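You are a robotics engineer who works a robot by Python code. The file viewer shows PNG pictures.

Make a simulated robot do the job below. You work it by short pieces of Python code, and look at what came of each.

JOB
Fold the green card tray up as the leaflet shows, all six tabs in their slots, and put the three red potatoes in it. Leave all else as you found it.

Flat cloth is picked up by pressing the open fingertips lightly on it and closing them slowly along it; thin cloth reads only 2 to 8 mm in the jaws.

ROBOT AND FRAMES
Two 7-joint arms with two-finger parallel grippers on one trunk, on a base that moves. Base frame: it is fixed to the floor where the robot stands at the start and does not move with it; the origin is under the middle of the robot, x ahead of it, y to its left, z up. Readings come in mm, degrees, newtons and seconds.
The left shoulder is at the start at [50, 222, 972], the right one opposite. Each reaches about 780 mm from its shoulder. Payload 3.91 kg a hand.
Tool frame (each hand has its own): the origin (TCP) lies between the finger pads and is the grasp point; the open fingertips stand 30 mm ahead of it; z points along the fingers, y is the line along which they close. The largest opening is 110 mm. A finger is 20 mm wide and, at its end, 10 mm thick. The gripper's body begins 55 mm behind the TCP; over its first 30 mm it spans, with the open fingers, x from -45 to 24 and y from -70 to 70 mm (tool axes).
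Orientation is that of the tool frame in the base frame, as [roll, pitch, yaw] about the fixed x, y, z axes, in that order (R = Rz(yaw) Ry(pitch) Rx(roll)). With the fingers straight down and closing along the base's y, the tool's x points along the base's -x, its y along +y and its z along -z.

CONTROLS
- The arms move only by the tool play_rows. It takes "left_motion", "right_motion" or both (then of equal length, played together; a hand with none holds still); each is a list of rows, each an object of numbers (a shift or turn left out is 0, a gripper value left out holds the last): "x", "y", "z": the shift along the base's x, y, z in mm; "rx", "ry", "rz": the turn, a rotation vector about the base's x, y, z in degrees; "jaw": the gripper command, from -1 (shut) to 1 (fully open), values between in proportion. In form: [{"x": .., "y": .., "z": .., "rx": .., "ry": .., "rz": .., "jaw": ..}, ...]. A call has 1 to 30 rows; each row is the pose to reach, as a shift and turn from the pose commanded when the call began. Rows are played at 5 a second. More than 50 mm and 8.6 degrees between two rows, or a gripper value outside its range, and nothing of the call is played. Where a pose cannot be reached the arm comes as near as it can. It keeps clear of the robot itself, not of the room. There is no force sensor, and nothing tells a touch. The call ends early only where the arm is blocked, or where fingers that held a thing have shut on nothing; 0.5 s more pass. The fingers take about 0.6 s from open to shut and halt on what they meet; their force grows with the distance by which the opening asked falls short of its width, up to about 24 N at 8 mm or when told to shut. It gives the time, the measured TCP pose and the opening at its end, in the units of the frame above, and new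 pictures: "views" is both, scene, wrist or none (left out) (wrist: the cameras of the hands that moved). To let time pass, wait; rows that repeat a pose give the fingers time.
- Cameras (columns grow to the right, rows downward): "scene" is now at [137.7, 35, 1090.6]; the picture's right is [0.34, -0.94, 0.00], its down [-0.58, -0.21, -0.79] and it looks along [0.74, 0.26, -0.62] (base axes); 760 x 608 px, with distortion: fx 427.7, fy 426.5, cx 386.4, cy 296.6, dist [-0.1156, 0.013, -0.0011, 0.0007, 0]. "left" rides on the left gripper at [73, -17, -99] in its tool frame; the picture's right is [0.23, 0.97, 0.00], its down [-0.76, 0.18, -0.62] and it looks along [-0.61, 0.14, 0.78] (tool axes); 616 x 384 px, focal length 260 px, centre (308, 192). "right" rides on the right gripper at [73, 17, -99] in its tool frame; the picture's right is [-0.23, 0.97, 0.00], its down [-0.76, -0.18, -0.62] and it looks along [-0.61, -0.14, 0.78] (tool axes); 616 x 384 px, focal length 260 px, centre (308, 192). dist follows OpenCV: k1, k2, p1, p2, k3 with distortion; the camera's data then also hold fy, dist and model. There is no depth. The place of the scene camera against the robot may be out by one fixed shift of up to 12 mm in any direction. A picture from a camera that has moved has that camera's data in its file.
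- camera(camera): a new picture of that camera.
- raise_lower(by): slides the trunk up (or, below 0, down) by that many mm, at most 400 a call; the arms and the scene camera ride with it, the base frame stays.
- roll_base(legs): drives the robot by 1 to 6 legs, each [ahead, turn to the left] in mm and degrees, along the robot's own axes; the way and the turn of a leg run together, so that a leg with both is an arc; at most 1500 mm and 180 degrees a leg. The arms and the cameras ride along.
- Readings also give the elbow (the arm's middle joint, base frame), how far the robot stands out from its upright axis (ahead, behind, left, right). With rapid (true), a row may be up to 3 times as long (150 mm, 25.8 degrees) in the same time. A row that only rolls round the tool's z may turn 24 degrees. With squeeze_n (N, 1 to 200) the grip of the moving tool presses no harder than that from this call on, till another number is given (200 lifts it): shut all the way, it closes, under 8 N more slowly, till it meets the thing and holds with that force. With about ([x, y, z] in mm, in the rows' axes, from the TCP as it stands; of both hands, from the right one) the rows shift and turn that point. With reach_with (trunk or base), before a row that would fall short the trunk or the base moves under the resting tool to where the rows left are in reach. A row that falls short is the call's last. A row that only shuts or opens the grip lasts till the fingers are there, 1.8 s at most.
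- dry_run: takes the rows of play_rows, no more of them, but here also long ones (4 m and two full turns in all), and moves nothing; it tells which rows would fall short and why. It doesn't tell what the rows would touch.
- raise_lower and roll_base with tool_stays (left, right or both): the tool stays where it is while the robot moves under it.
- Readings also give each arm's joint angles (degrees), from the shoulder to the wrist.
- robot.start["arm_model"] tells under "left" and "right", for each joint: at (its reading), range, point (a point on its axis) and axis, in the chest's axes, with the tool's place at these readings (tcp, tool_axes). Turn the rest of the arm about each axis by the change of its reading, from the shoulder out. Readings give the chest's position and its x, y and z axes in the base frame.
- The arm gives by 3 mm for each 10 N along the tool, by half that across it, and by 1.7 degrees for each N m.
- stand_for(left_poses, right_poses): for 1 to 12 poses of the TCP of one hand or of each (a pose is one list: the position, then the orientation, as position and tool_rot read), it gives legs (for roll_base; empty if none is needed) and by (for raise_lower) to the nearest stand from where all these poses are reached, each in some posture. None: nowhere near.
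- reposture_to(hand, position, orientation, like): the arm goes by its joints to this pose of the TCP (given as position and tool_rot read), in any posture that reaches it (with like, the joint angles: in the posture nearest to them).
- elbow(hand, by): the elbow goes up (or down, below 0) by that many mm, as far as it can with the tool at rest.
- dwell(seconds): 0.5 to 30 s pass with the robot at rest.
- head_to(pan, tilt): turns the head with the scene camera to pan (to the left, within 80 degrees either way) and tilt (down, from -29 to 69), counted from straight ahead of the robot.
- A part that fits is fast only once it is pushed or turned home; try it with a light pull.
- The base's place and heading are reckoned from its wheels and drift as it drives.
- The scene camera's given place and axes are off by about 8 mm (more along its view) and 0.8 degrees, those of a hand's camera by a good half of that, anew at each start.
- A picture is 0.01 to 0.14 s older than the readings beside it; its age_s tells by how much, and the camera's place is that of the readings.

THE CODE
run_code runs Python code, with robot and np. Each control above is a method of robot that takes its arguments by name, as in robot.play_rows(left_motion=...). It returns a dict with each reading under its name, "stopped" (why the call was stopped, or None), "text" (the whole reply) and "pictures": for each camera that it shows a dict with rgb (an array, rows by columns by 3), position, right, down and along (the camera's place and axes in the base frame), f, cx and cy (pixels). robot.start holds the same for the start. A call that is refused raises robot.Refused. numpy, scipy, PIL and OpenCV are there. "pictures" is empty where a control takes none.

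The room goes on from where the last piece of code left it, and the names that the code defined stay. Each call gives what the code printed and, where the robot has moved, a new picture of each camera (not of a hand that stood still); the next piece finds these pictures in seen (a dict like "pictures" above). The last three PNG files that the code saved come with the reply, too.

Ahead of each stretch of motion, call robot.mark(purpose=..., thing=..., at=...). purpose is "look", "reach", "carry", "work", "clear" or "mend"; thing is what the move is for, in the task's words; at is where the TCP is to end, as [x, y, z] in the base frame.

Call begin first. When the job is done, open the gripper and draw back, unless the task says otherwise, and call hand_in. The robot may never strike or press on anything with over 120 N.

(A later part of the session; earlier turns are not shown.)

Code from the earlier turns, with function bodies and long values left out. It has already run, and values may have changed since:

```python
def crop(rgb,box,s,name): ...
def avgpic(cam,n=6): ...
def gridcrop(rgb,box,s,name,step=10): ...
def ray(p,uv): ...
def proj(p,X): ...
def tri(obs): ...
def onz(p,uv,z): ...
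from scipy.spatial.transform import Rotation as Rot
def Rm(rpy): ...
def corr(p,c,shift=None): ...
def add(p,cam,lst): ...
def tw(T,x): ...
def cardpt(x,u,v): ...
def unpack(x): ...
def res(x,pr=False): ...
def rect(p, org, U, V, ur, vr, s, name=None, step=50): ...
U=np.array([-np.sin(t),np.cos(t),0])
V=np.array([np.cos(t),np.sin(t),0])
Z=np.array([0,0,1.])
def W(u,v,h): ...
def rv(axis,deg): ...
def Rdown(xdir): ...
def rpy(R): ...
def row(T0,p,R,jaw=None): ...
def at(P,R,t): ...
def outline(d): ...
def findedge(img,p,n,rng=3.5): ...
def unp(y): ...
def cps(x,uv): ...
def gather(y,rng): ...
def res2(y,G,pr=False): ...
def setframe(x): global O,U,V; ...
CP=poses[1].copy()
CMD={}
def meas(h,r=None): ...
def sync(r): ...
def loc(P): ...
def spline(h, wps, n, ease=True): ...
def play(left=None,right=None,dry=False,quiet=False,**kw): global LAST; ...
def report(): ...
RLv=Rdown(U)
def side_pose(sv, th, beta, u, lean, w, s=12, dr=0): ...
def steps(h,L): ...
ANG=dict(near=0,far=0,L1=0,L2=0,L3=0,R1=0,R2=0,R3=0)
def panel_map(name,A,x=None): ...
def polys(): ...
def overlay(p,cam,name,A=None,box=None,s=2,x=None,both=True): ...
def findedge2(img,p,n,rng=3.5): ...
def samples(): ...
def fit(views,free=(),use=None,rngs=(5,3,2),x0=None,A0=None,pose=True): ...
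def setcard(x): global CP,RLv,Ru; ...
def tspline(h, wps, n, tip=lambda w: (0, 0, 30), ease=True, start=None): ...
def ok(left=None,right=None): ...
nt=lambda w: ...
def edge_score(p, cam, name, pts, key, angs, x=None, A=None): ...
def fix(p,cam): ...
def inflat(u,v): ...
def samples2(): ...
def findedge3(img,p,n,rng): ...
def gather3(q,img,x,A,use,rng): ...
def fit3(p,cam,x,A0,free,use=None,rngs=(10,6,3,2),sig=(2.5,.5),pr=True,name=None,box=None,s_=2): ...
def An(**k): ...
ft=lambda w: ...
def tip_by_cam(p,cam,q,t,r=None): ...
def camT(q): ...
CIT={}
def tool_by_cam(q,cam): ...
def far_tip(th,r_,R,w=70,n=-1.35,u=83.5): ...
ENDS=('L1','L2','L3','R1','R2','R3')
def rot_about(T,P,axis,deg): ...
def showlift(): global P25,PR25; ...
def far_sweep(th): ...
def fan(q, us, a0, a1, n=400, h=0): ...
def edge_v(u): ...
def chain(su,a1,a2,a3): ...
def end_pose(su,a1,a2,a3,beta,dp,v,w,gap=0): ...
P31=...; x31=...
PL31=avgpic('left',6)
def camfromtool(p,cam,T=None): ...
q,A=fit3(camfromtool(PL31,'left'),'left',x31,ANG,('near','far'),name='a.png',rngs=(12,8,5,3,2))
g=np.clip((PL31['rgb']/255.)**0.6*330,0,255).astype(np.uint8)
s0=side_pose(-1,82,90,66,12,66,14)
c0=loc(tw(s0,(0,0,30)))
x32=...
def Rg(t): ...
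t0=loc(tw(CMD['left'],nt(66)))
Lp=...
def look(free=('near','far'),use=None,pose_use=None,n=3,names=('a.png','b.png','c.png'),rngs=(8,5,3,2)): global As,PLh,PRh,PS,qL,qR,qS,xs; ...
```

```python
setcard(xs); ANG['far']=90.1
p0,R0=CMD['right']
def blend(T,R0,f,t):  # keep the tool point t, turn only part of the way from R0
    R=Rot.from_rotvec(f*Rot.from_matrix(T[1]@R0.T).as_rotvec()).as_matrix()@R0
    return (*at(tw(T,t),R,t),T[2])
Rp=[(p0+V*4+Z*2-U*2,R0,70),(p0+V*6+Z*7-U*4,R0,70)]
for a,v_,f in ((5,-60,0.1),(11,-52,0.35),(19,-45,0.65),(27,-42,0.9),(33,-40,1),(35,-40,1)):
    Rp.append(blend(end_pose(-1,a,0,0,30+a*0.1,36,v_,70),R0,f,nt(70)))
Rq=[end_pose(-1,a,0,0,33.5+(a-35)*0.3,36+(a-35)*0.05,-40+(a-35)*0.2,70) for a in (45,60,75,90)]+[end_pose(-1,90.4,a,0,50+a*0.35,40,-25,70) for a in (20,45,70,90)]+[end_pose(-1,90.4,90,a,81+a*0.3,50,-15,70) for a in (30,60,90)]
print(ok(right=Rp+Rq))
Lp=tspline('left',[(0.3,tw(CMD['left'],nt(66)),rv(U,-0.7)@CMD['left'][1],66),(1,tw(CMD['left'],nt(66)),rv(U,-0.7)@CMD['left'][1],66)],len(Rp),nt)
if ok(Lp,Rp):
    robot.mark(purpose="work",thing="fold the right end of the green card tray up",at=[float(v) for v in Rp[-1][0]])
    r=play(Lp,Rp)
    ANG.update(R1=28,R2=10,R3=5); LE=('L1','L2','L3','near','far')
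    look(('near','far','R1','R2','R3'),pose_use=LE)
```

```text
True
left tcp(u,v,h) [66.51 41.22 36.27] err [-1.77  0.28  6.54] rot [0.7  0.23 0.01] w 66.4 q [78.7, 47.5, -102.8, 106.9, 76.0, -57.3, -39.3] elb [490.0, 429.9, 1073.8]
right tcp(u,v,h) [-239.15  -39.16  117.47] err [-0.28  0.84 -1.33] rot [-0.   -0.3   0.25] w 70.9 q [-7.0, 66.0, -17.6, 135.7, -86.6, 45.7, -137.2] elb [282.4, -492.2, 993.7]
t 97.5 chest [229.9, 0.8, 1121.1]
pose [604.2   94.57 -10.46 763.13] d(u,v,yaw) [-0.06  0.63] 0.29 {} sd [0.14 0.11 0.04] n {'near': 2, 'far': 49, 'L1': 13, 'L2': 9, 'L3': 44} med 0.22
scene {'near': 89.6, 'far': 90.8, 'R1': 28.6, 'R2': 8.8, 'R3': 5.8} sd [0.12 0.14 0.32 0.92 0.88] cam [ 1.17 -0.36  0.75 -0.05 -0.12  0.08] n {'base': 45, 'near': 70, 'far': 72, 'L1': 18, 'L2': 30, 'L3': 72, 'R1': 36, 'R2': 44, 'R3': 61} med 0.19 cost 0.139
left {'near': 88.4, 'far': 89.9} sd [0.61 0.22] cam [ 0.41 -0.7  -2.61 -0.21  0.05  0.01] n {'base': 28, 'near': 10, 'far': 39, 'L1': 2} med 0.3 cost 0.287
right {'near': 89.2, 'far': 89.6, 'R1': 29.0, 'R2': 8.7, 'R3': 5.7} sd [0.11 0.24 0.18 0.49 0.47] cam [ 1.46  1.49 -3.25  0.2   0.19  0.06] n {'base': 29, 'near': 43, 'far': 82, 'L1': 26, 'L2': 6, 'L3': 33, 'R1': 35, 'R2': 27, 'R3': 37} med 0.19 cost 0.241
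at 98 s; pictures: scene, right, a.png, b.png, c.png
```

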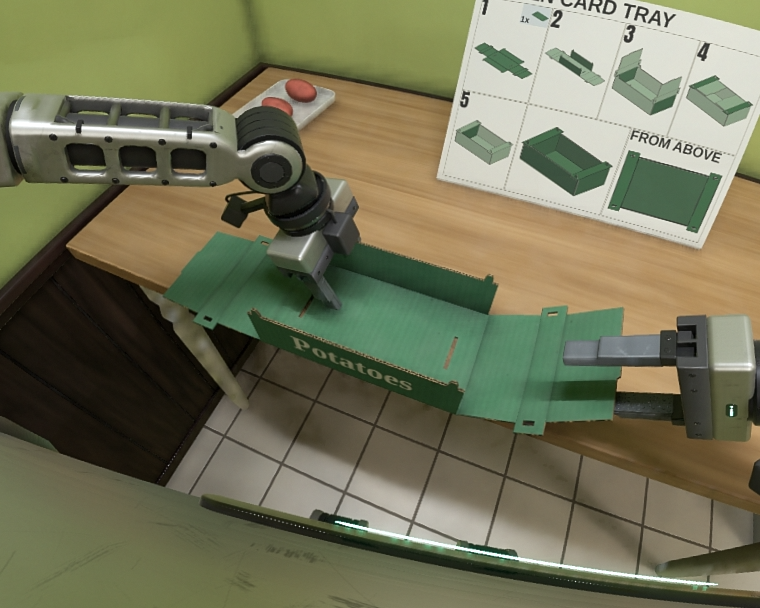

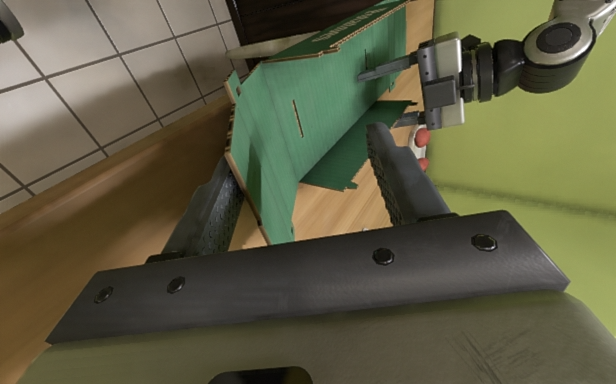

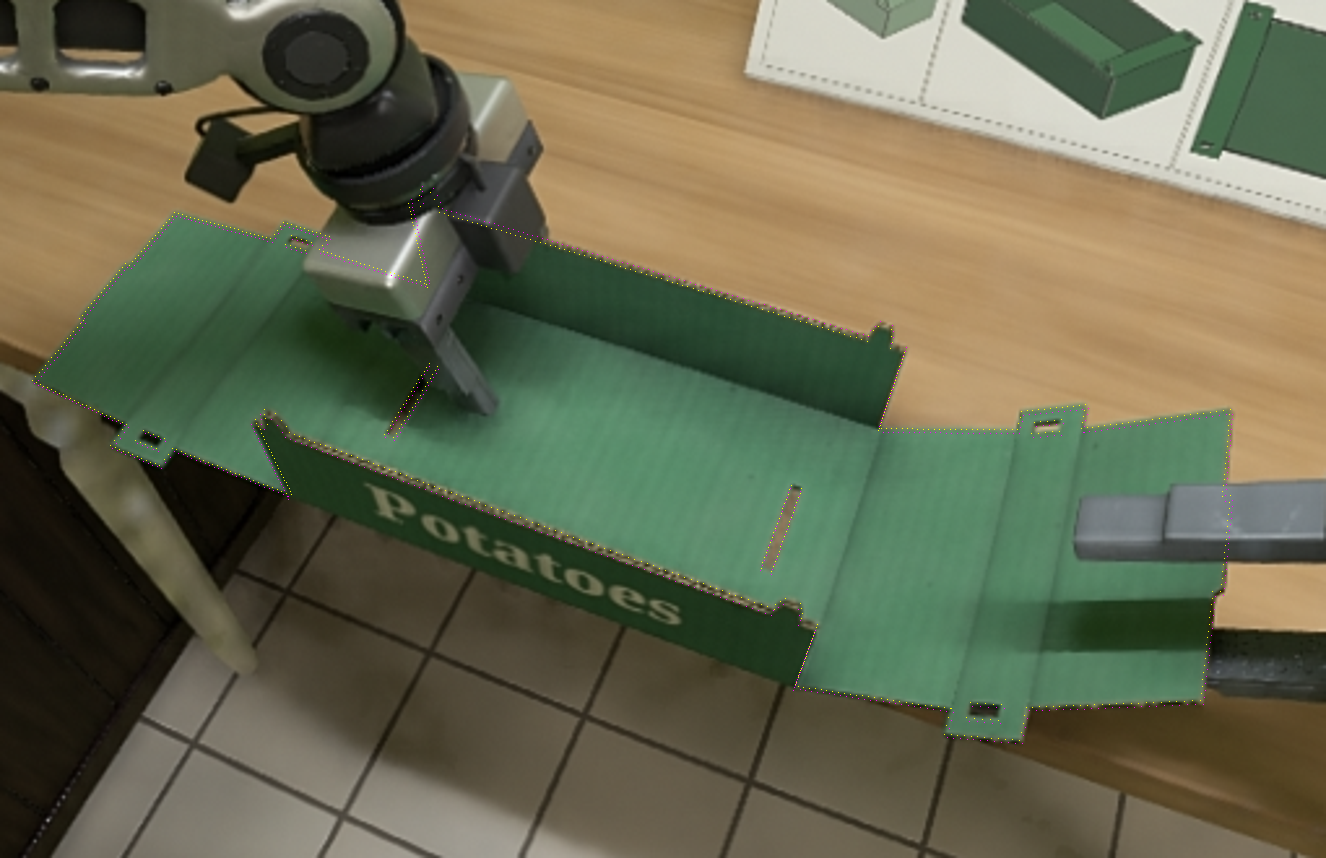

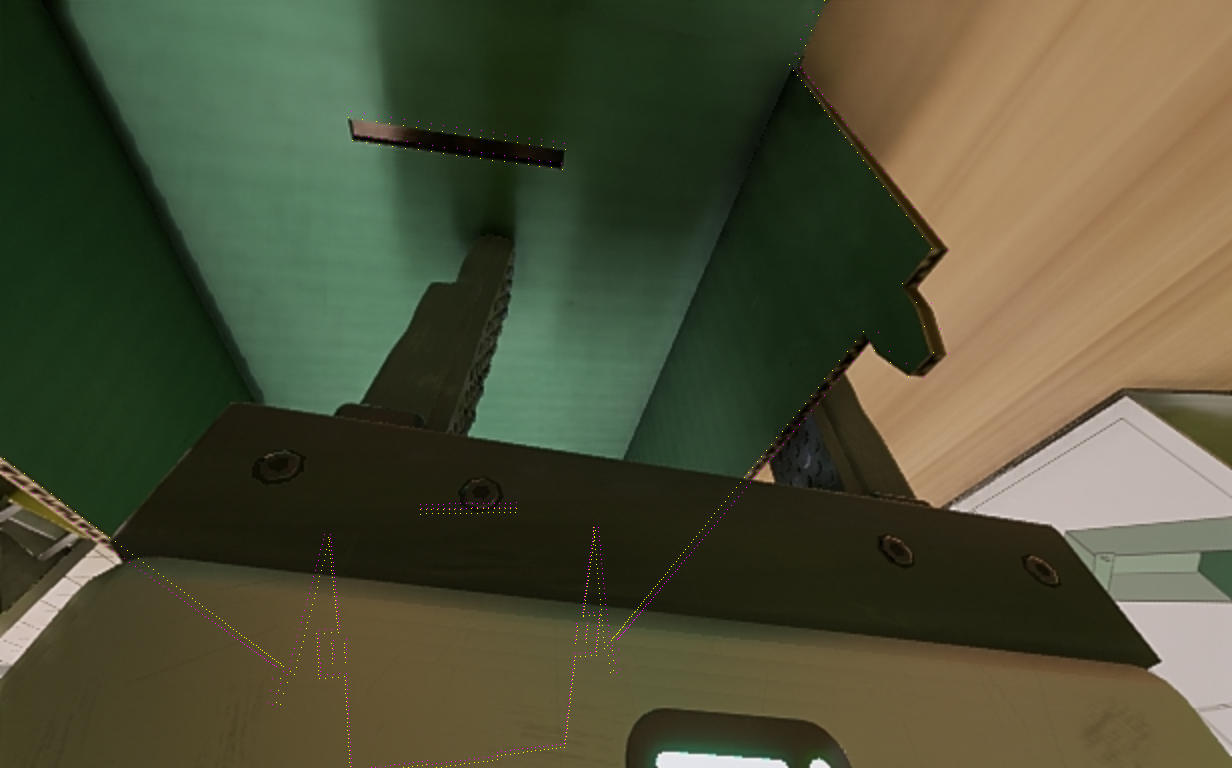

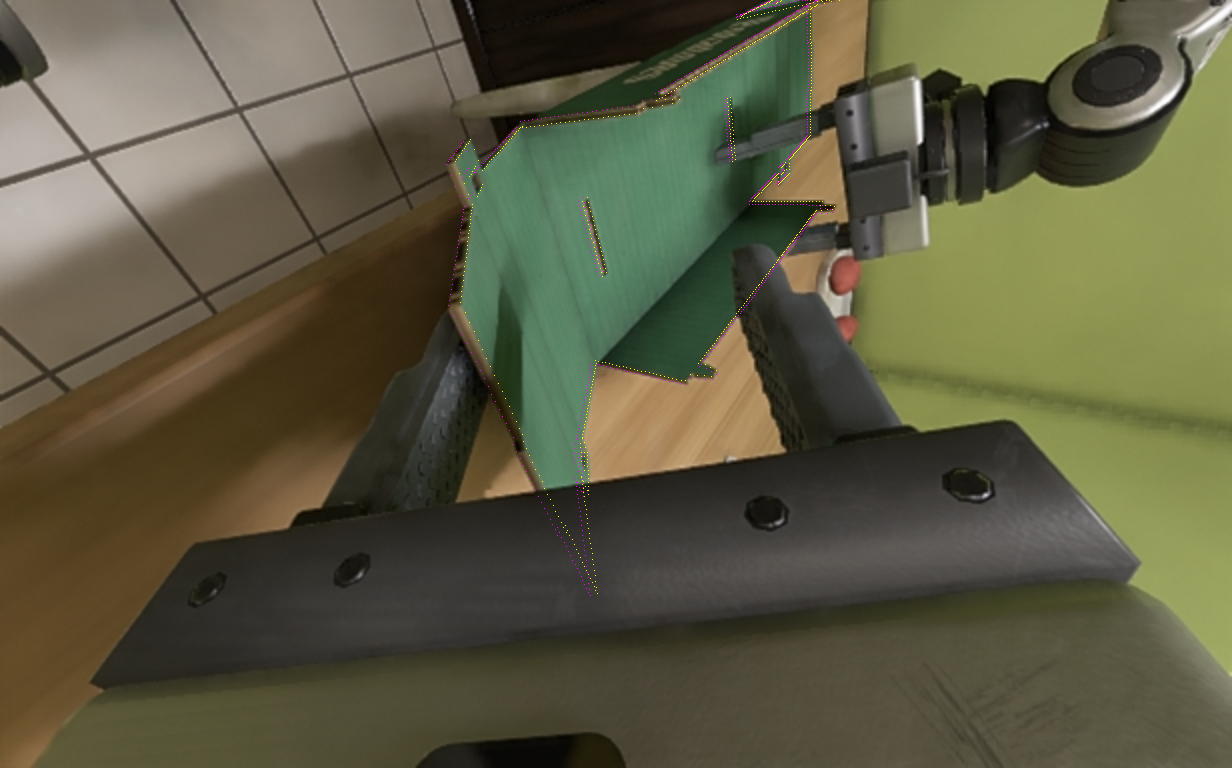

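```python
setcard(xs)
Rp=[end_pose(-1,a,9,6,33.5+(a-29)*0.3,37+(a-29)*0.05,-40+(a-29)*0.2,70) for a in (32,38,47,57,67,77,85,90.4)]+[end_pose(-1,90.4,a,7,52+(a-9)*0.3,40.5,-27,70) for a in (16,23,27)]
if ok(right=Rp):
    robot.mark(purpose="work",thing="fold the right end up and its ledge over",at=[float(v) for v in Rp[-1][0]])
    r=play(right=Rp)
    ANG.update(R1=90.4,R2=27,R3=7)
    look(('near','far','R1','R2','R3'),pose_use=LE,names=('a.png',None,'c.png'))
    crop(PS['rgb'],(420,230,560,430),6,'b.png')
```

```text
left tcp(u,v,h) [66.27 40.95 36.27] err [-1.87  0.29  6.54] rot [ 0.5   0.33 -0.05] w 66.4 q [78.7, 47.5, -102.8, 106.9, 76.0, -57.2, -39.3] elb [490.0, 429.9, 1073.8]
right tcp(u,v,h) [-77.08 -28.27 169.27] err [-2.   -1.27 -0.11] rot [ 0.1  -0.2  -0.24] w 70.8 q [48.1, 21.8, -54.1, 125.7, -118.1, 91.3, -86.6] elb [497.9, -317.0, 944.2]
t 100.2 chest [229.9, 0.7, 1121.1]
pose [604.2   94.47 -10.44 763.13] d(u,v,yaw) [-0.09  0.02] 0.03 {} sd [0.19 0.13 0.06] n {'near': 10, 'far': 18, 'L1': 13, 'L2': 11, 'L3': 44} med 0.25
scene {'near': 89.5, 'far': 90.9, 'R1': 90.4, 'R2': 24.5, 'R3': 9.6} sd [0.14 0.25 0.27 0.95 0.93] cam [ 0.65 -0.06  0.81 -0.02 -0.09  0.07] n {'base': 19, 'near': 85, 'far': 26, 'L1': 18, 'L2': 32, 'L3': 72, 'R2': 13, 'R3': 30} med 0.12 cost 0.193
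left {'near': 88.7, 'far': 90.3} sd [0.59 0.22] cam [ 0.25 -0.69 -2.44 -0.2   0.07 -0.14] n {'base': 28, 'near': 9, 'far': 40, 'L1': 2} med 0.21 cost 0.315
right {'near': 90.0, 'far': 92.1, 'R1': 93.1, 'R2': 21.3, 'R3': 8.4} sd [0.11 0.29 0.2  0.6  0.6 ] cam [ 1.89 -0.52  2.63  0.15  0.25  0.23] n {'base': 12, 'near': 26, 'far': 28, 'L1': 6, 'L3': 20, 'R2': 21, 'R3': 33} med 0.15 cost 0.24
at 100 s; pictures: scene, right, a.png, c.png, b.png
```

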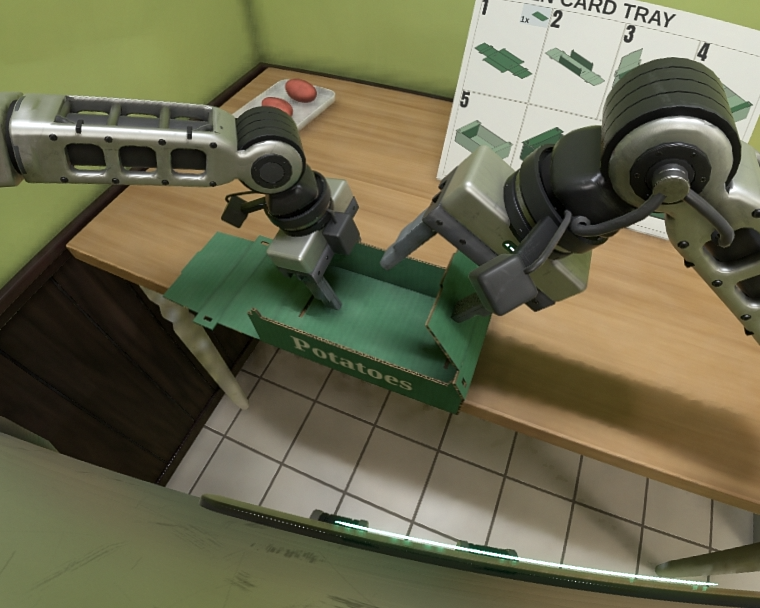

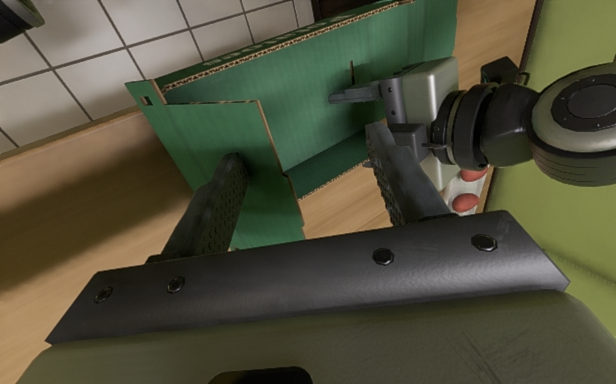

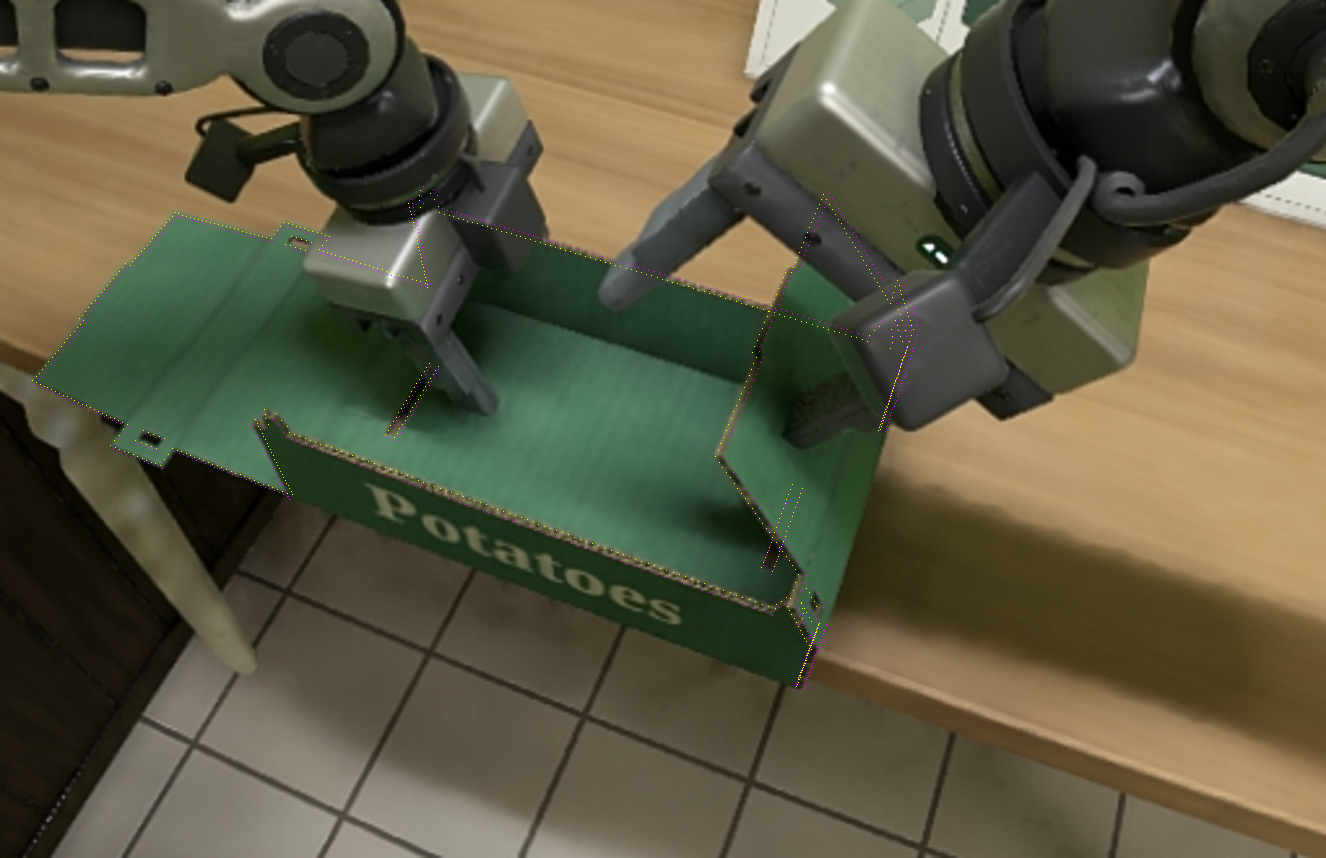

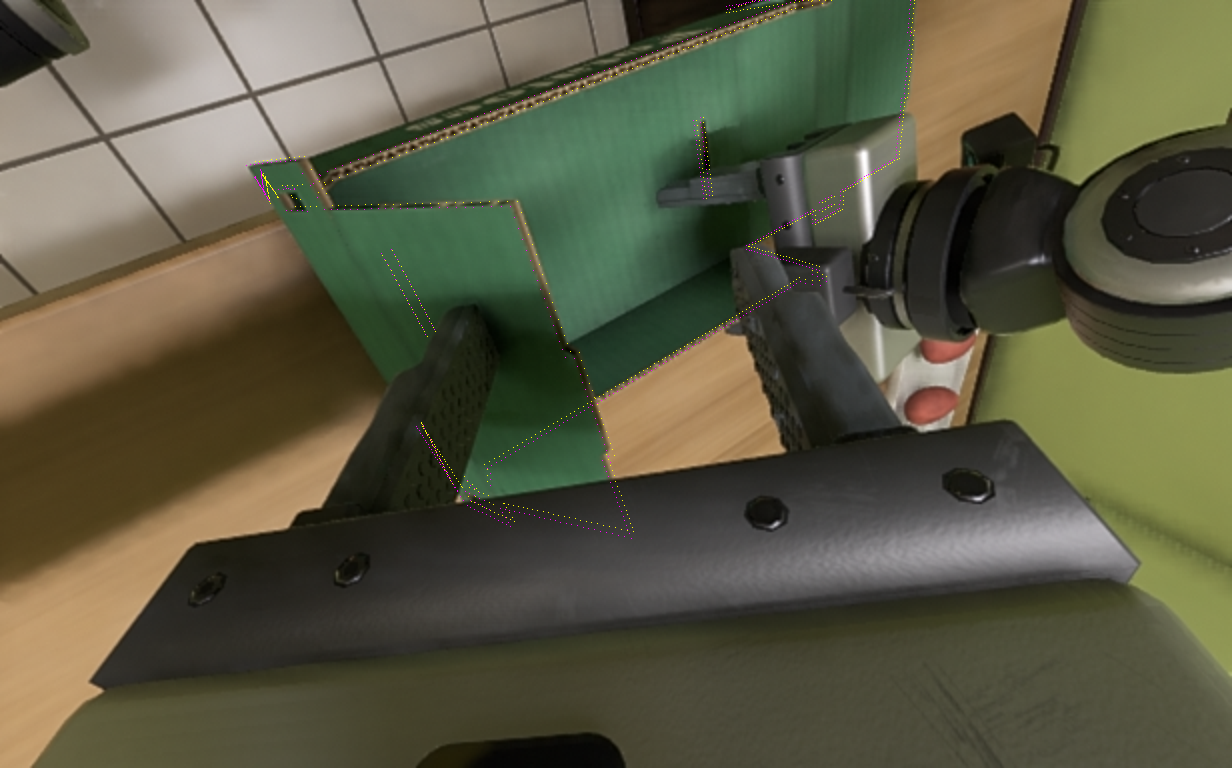

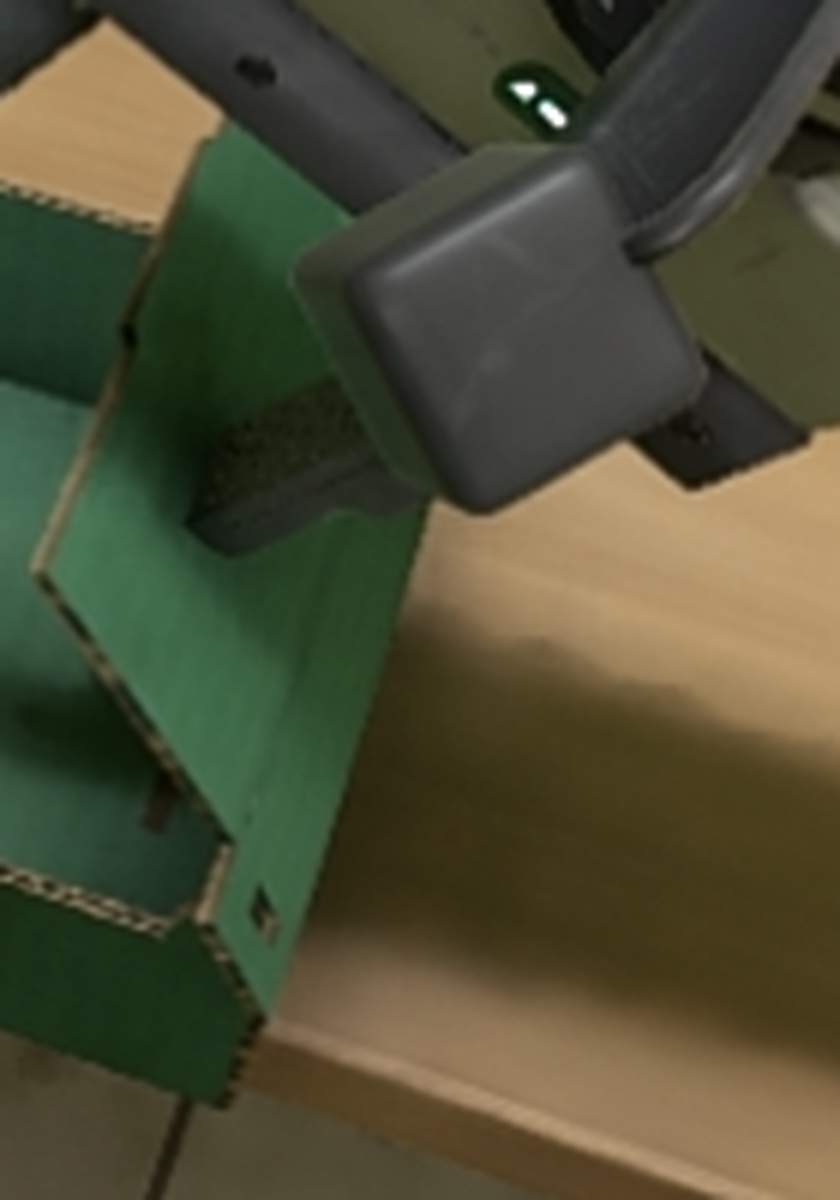

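```python
Rp=[end_pose(-1,90.4,a,9,57.4+(a-25)*0.3,41+(a-25)*0.1,-27,70) for a in (29,35,42,49,55,60,62)]
if ok(right=Rp):
    robot.mark(purpose="work",thing="fold the right ledge down over its two tabs",at=[float(v) for v in Rp[-1][0]])
    r=play(right=Rp)
    ANG.update(R1=90.4,R2=60,R3=10)
    look(('near','far','R1','R2','R3'),pose_use=LE,names=(None,None,'c.png'))
    crop(PS['rgb'],(390,230,560,430),6,'b.png')
```

```text
left tcp(u,v,h) [66.27 40.95 36.27] err [-1.87  0.29  6.54] rot [ 0.5   0.33 -0.05] w 66.4 q [78.7, 47.4, -102.8, 106.9, 76.0, -57.2, -39.3] elb [490.0, 429.9, 1073.8]
right tcp(u,v,h) [-34.11 -28.48 135.07] err [-0.12 -1.48  0.08] rot [ 0.1  -0.2  -0.04] w 70.9 q [52.3, 10.7, -62.9, 112.9, -122.9, 97.1, -84.8] elb [520.6, -258.2, 948.1]
t 102.1 chest [229.8, 0.8, 1121.3]
pose [604.16  94.2  -10.41 763.13] d(u,v,yaw) [-0.37  0.03] 0.06 {} sd [0.19 0.17 0.06] n {'near': 14, 'far': 11, 'L1': 13, 'L2': 11, 'L3': 43} med 0.32
scene {'near': 89.8, 'far': 97.6, 'R1': 91.9, 'R2': 51.7, 'R3': 29.2} sd [0.19 0.49 0.28 1.91 2.56] cam [ 2.05  2.43  5.71  0.3  -0.38 -0.1 ] n {'base': 17, 'near': 83, 'far': 23, 'L1': 18, 'L2': 33, 'L3': 72, 'R2': 9, 'R3': 8} med 0.21 cost 0.389
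left {'near': 88.5, 'far': 90.1} sd [0.61 0.22] cam [-0.13 -0.65 -2.5  -0.3   0.19 -0.11] n {'base': 28, 'near': 9, 'far': 40, 'L1': 2} med 0.19 cost 0.33
right {'near': 90.0, 'far': 87.3, 'R1': 88.5, 'R2': 66.2, 'R3': 20.3} sd [0.1  0.52 0.29 0.78 1.29] cam [ 1.19  1.28 -3.56 -0.82 -0.03 -0.32] n {'base': 18, 'near': 58, 'far': 30, 'L3': 24, 'R1': 2, 'R2': 21, 'R3': 13} med 0.18 cost 0.386
at 102 s; pictures: scene, right, c.png, b.png
```

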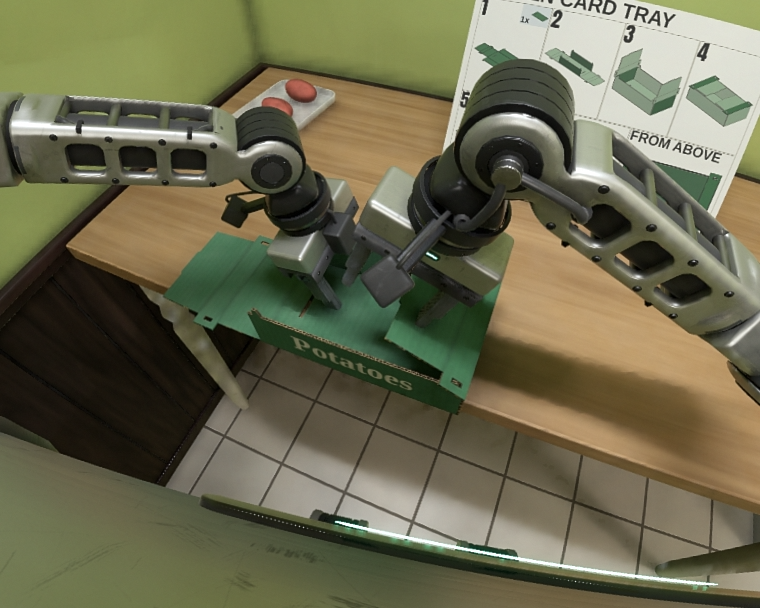

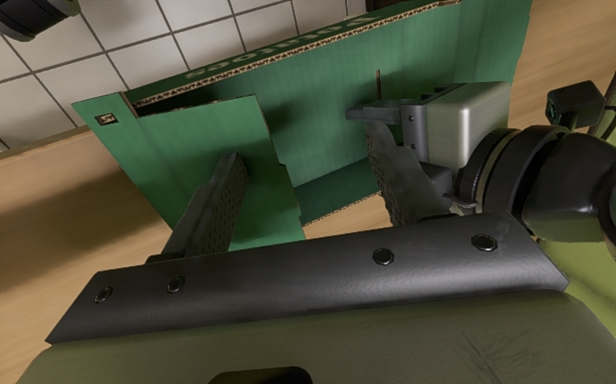

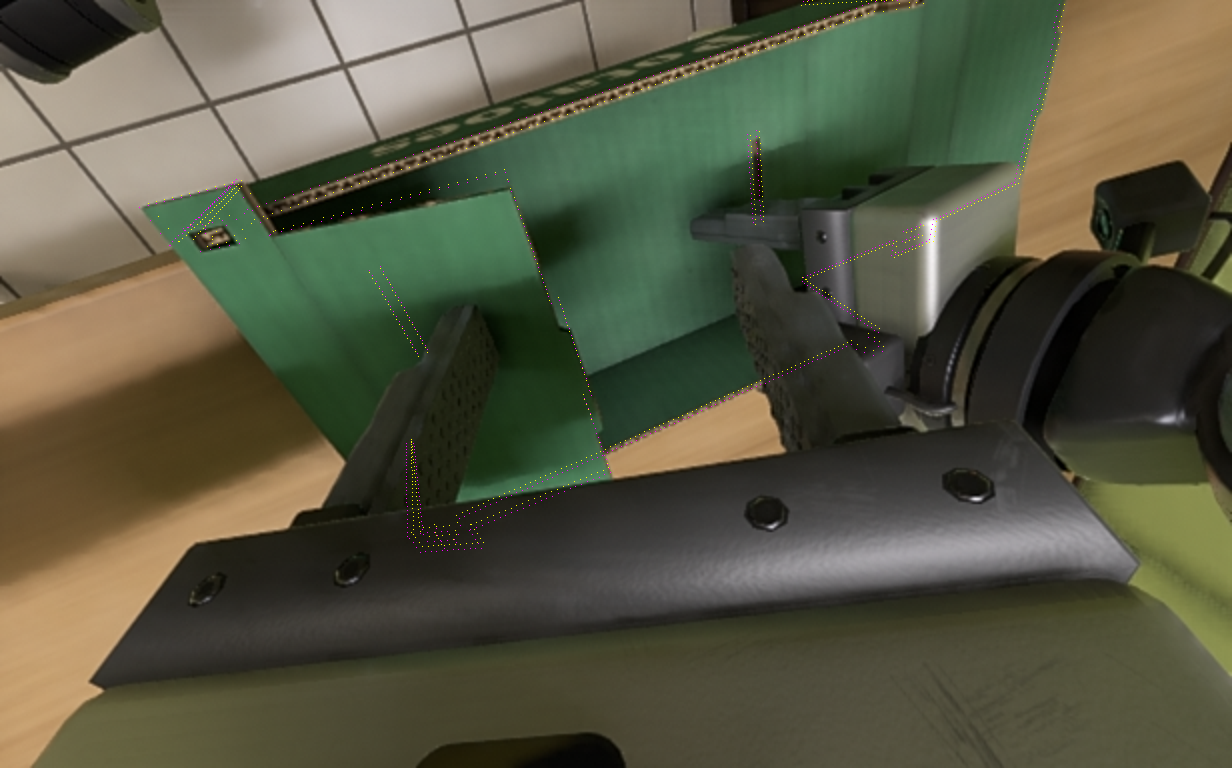

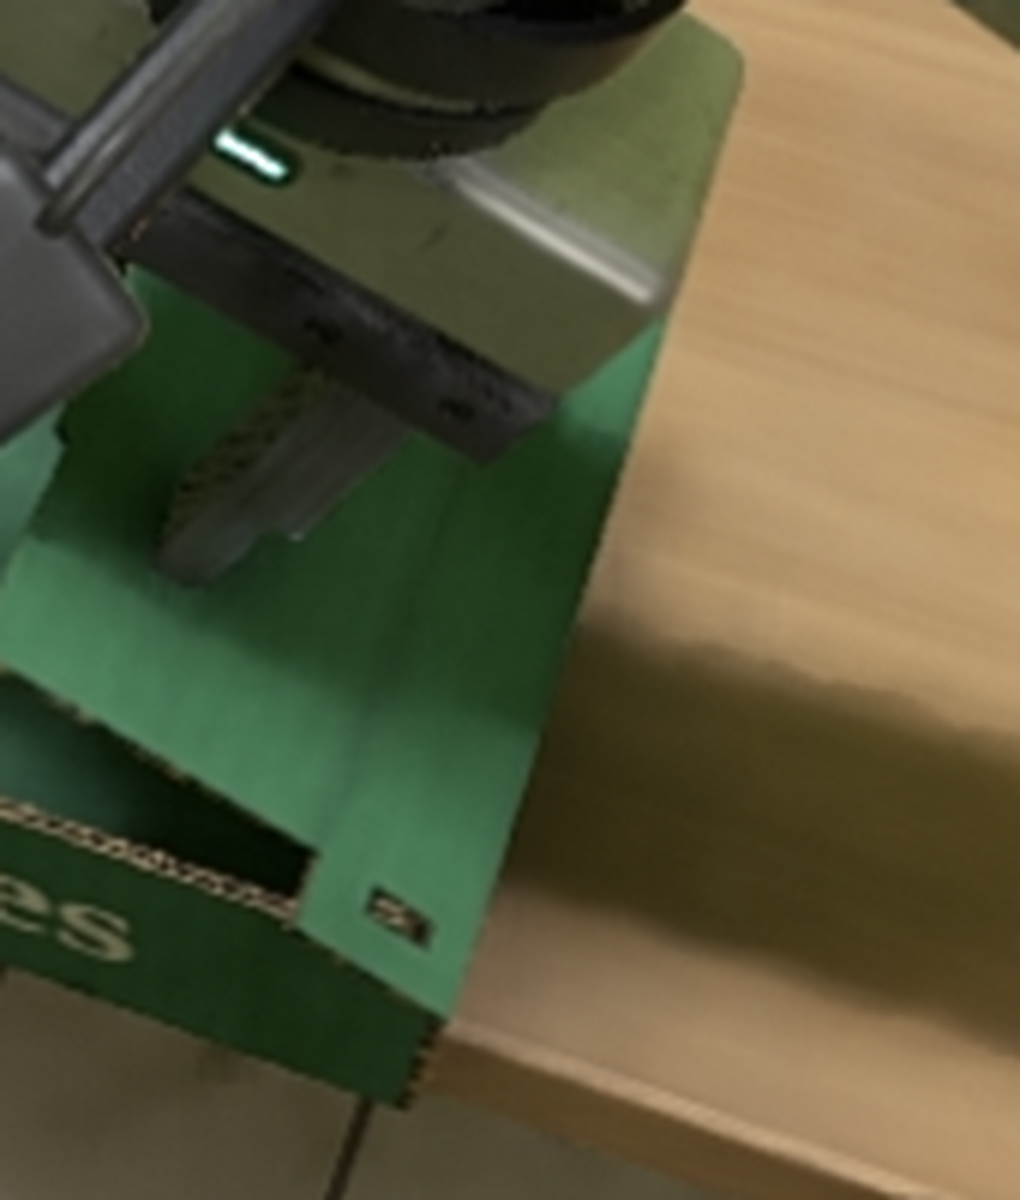

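```python
seq=[(66,9,70,45,62),(73,9,72,45,50),(81,10,75,45,38),(88,12,78,45,30),(90,22,82,45,22),(90,33,87,46,13),(90,44,92,47,5),(90,54,97,48,0),(90,62,101,48,0),(90,66,103,48,0)]
Rp=[end_pose(-1,90.4,a2,a3,b,dp,-27+i*1.2,w) for i,(a2,a3,b,dp,w) in enumerate(seq)]
print(steps('right',Rp))
for a in Rp: print(loc(tw(a,(0,70,-55))),loc(tw(a,(0,70,-110))))
if ok(right=Rp):
    robot.mark(purpose="work",thing="fold the right inner flap down into the tray",at=[float(v) for v in Rp[-1][0]])
    r=play(right=Rp)
    ANG.update(R1=90,R2=90,R3=66)
    look(('near','far','R1','R2','R3'),pose_use=LE,names=(None,None,'c.png'))
    crop(PS['rgb'],(390,230,560,430),6,'b.png')
```

```text
(np.float64(12.950650428319202), np.float64(5.000000000000002))
[ 12.4  -27.   204.21] [ -6.41 -27.   255.89]
[ 13.13 -25.8  191.85] [ -3.86 -25.8  244.15]
[ 14.76 -24.6  176.44] [  0.53 -24.6  229.57]
[ 16.55 -23.4  162.12] [  5.11 -23.4  215.91]
[ 18.02 -22.2  147.29] [ 10.37 -22.2  201.75]
[ 19.63 -21.   132.64] [ 16.75 -21.   187.56]
[ 19.58 -19.8  118.34] [ 21.5 -19.8 173.3]
[ 19.59 -18.6  105.11] [ 26.29 -18.6  159.7 ]
[ 20.01 -17.4   95.28] [ 30.51 -17.4  149.27]
[ 19.88 -16.2   90.46] [ 32.25 -16.2  144.05]
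left tcp(u,v,h) [65.49 41.7  35.47] err [-2.65  1.04  5.74] rot [0.51 0.13 0.25] w 66.4 q [78.6, 47.4, -102.7, 106.9, 76.0, -57.0, -39.2] elb [490.4, 430.2, 1074.8]
right tcp(u,v,h) [-60.37 -16.51  53.57] err [ 0.33 -0.31  0.95] rot [ 0.2   0.   -0.34] w 0.1 q [68.5, 1.1, -90.1, 89.2, -109.2, 102.1, -80.9] elb [558.6, -206.8, 1012.3]
t 104.6 chest [229.8, 0.9, 1121.3]
pose [603.95  93.42 -10.27 763.13] d(u,v,yaw) [-1.17 -0.04] 0.2 {} sd [0.41 0.15 0.12] n {'near': 11, 'far': 10, 'L1': 13, 'L2': 10, 'L3': 39} med 0.19
scene {'near': 89.1, 'far': 91.0, 'R1': 92.0, 'R2': 88.1, 'R3': 65.3} sd [0.2  0.76 0.18 1.55 1.7 ] cam [-3.25  5.02  5.45  0.49  0.08  0.14] n {'base': 10, 'near': 70, 'far': 20, 'L1': 18, 'L2': 30, 'L3': 72, 'R2': 23, 'R3': 11} med 0.19 cost 0.297
left {'near': 88.7, 'far': 90.3} sd [0.59 0.22] cam [-0.15 -0.23 -3.11 -0.33 -0.2   0.14] n {'base': 28, 'near': 9, 'far': 41, 'L1': 2} med 0.2 cost 0.323
right {'near': 89.8, 'far': 85.8, 'R1': 90.3, 'R2': 86.0, 'R3': 80.0} sd [0.08 2.77 1.72 1.85 1.44] cam [-0.08 -1.16 -1.82 -0.38  0.31  0.37] n {'near': 37, 'far': 1, 'R1': 11, 'R2': 18, 'R3': 6} med 0.15 cost 0.403
at 105 s; pictures: scene, right, c.png, b.png
```

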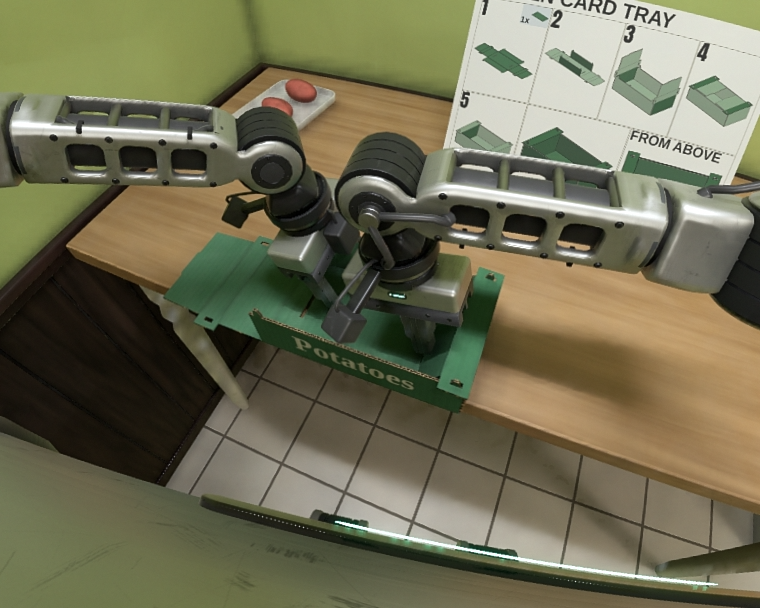

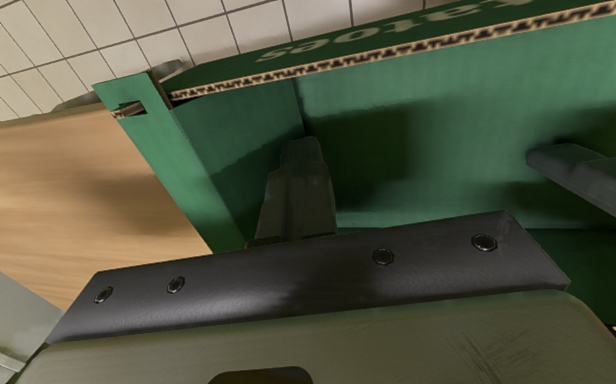

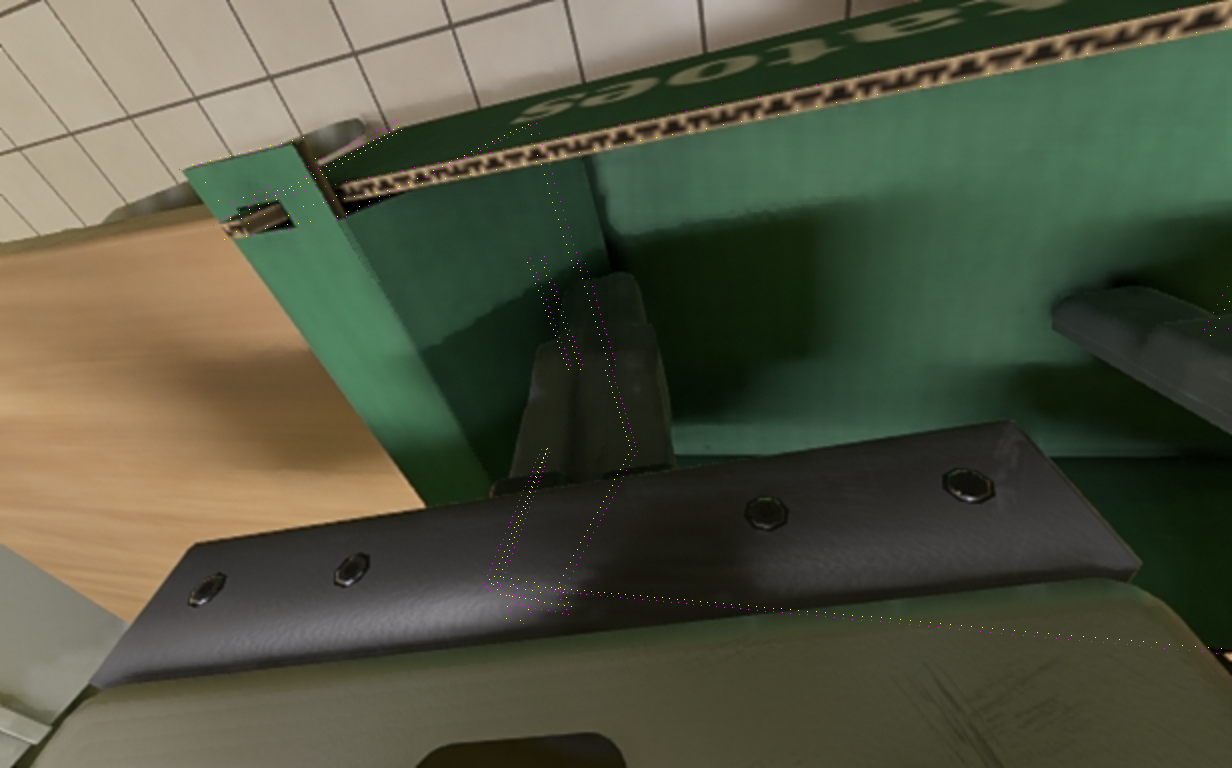

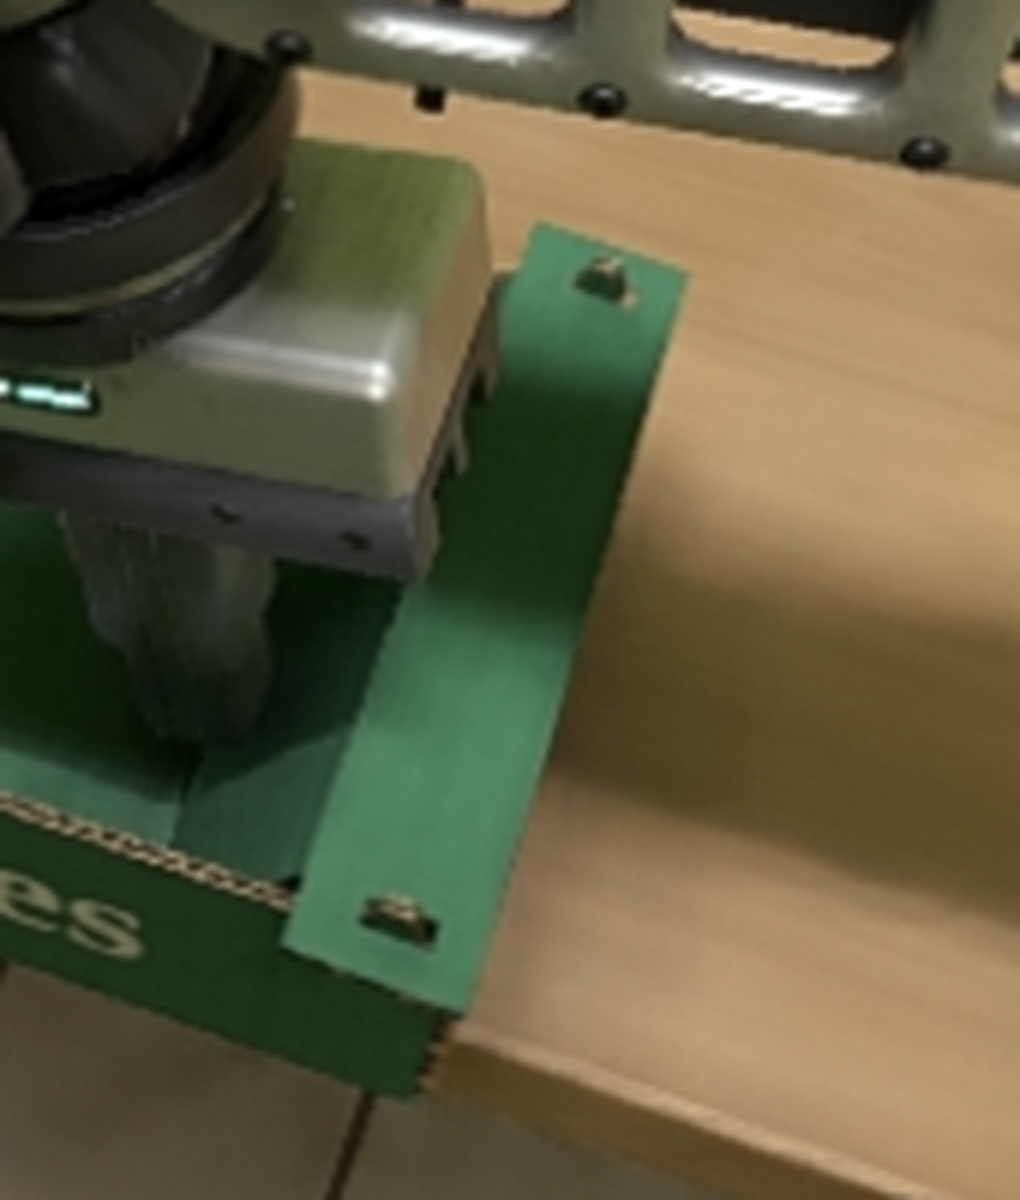

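```python
setcard(xs)
def flap_pose(su,phi,dl,b,v,dp=48,gap=0): return end_pose(su,90,90-dl,phi+dl,b,dp,v,0,gap)
Rp=[flap_pose(-1,ph,dl,104,-16) for ph,dl in ((70,0),(75,1.5),(80,4),(84,5),(87,4.5),(89,3),(91,0),(92.5,-3),(92.5,-4))]
if ok(right=Rp):
    robot.mark(purpose="work",thing="press the right inner flap's tab into the floor slot",at=[float(v) for v in Rp[-1][0]])
    r=play(right=Rp)
    ANG.update(R1=89.5,R2=91,R3=90,far=90,near=89.7)
    PS=avgpic('scene',3); PRh=avgpic('right',3)
    qR,_=fit3(camfromtool(PRh,'right'),'right',CP,ANG,('R1','R2'),use=('near','R2'),name='c.png')
    crop(PS['rgb'],(390,230,560,430),6,'b.png')
```

```text
left tcp(u,v,h) [66.35 42.1  35.47] err [-2.83  1.17  5.74] rot [0.41 0.03 0.27] w 66.4 q [78.6, 47.4, -102.7, 106.8, 76.0, -56.9, -39.2] elb [491.1, 429.4, 1074.0]
right tcp(u,v,h) [-74.15 -16.49  47.47] err [ 4.47 -0.49  4.47] rot [-0.3   0.5   0.07] w 0.1 q [71.1, 3.6, -94.0, 91.9, -107.0, 99.0, -80.0] elb [563.7, -216.9, 1022.8]
t 106.6 chest [229.5, 1.3, 1121.3]
right {'R1': 89.4, 'R2': 87.8} sd [0.85 1.26] cam [ 2.28  1.57 -3.98  0.07 -0.03  0.39] n {'near': 35, 'R2': 18} med 0.09 cost 0.182
at 107 s; pictures: scene, right, c.png, b.png
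```

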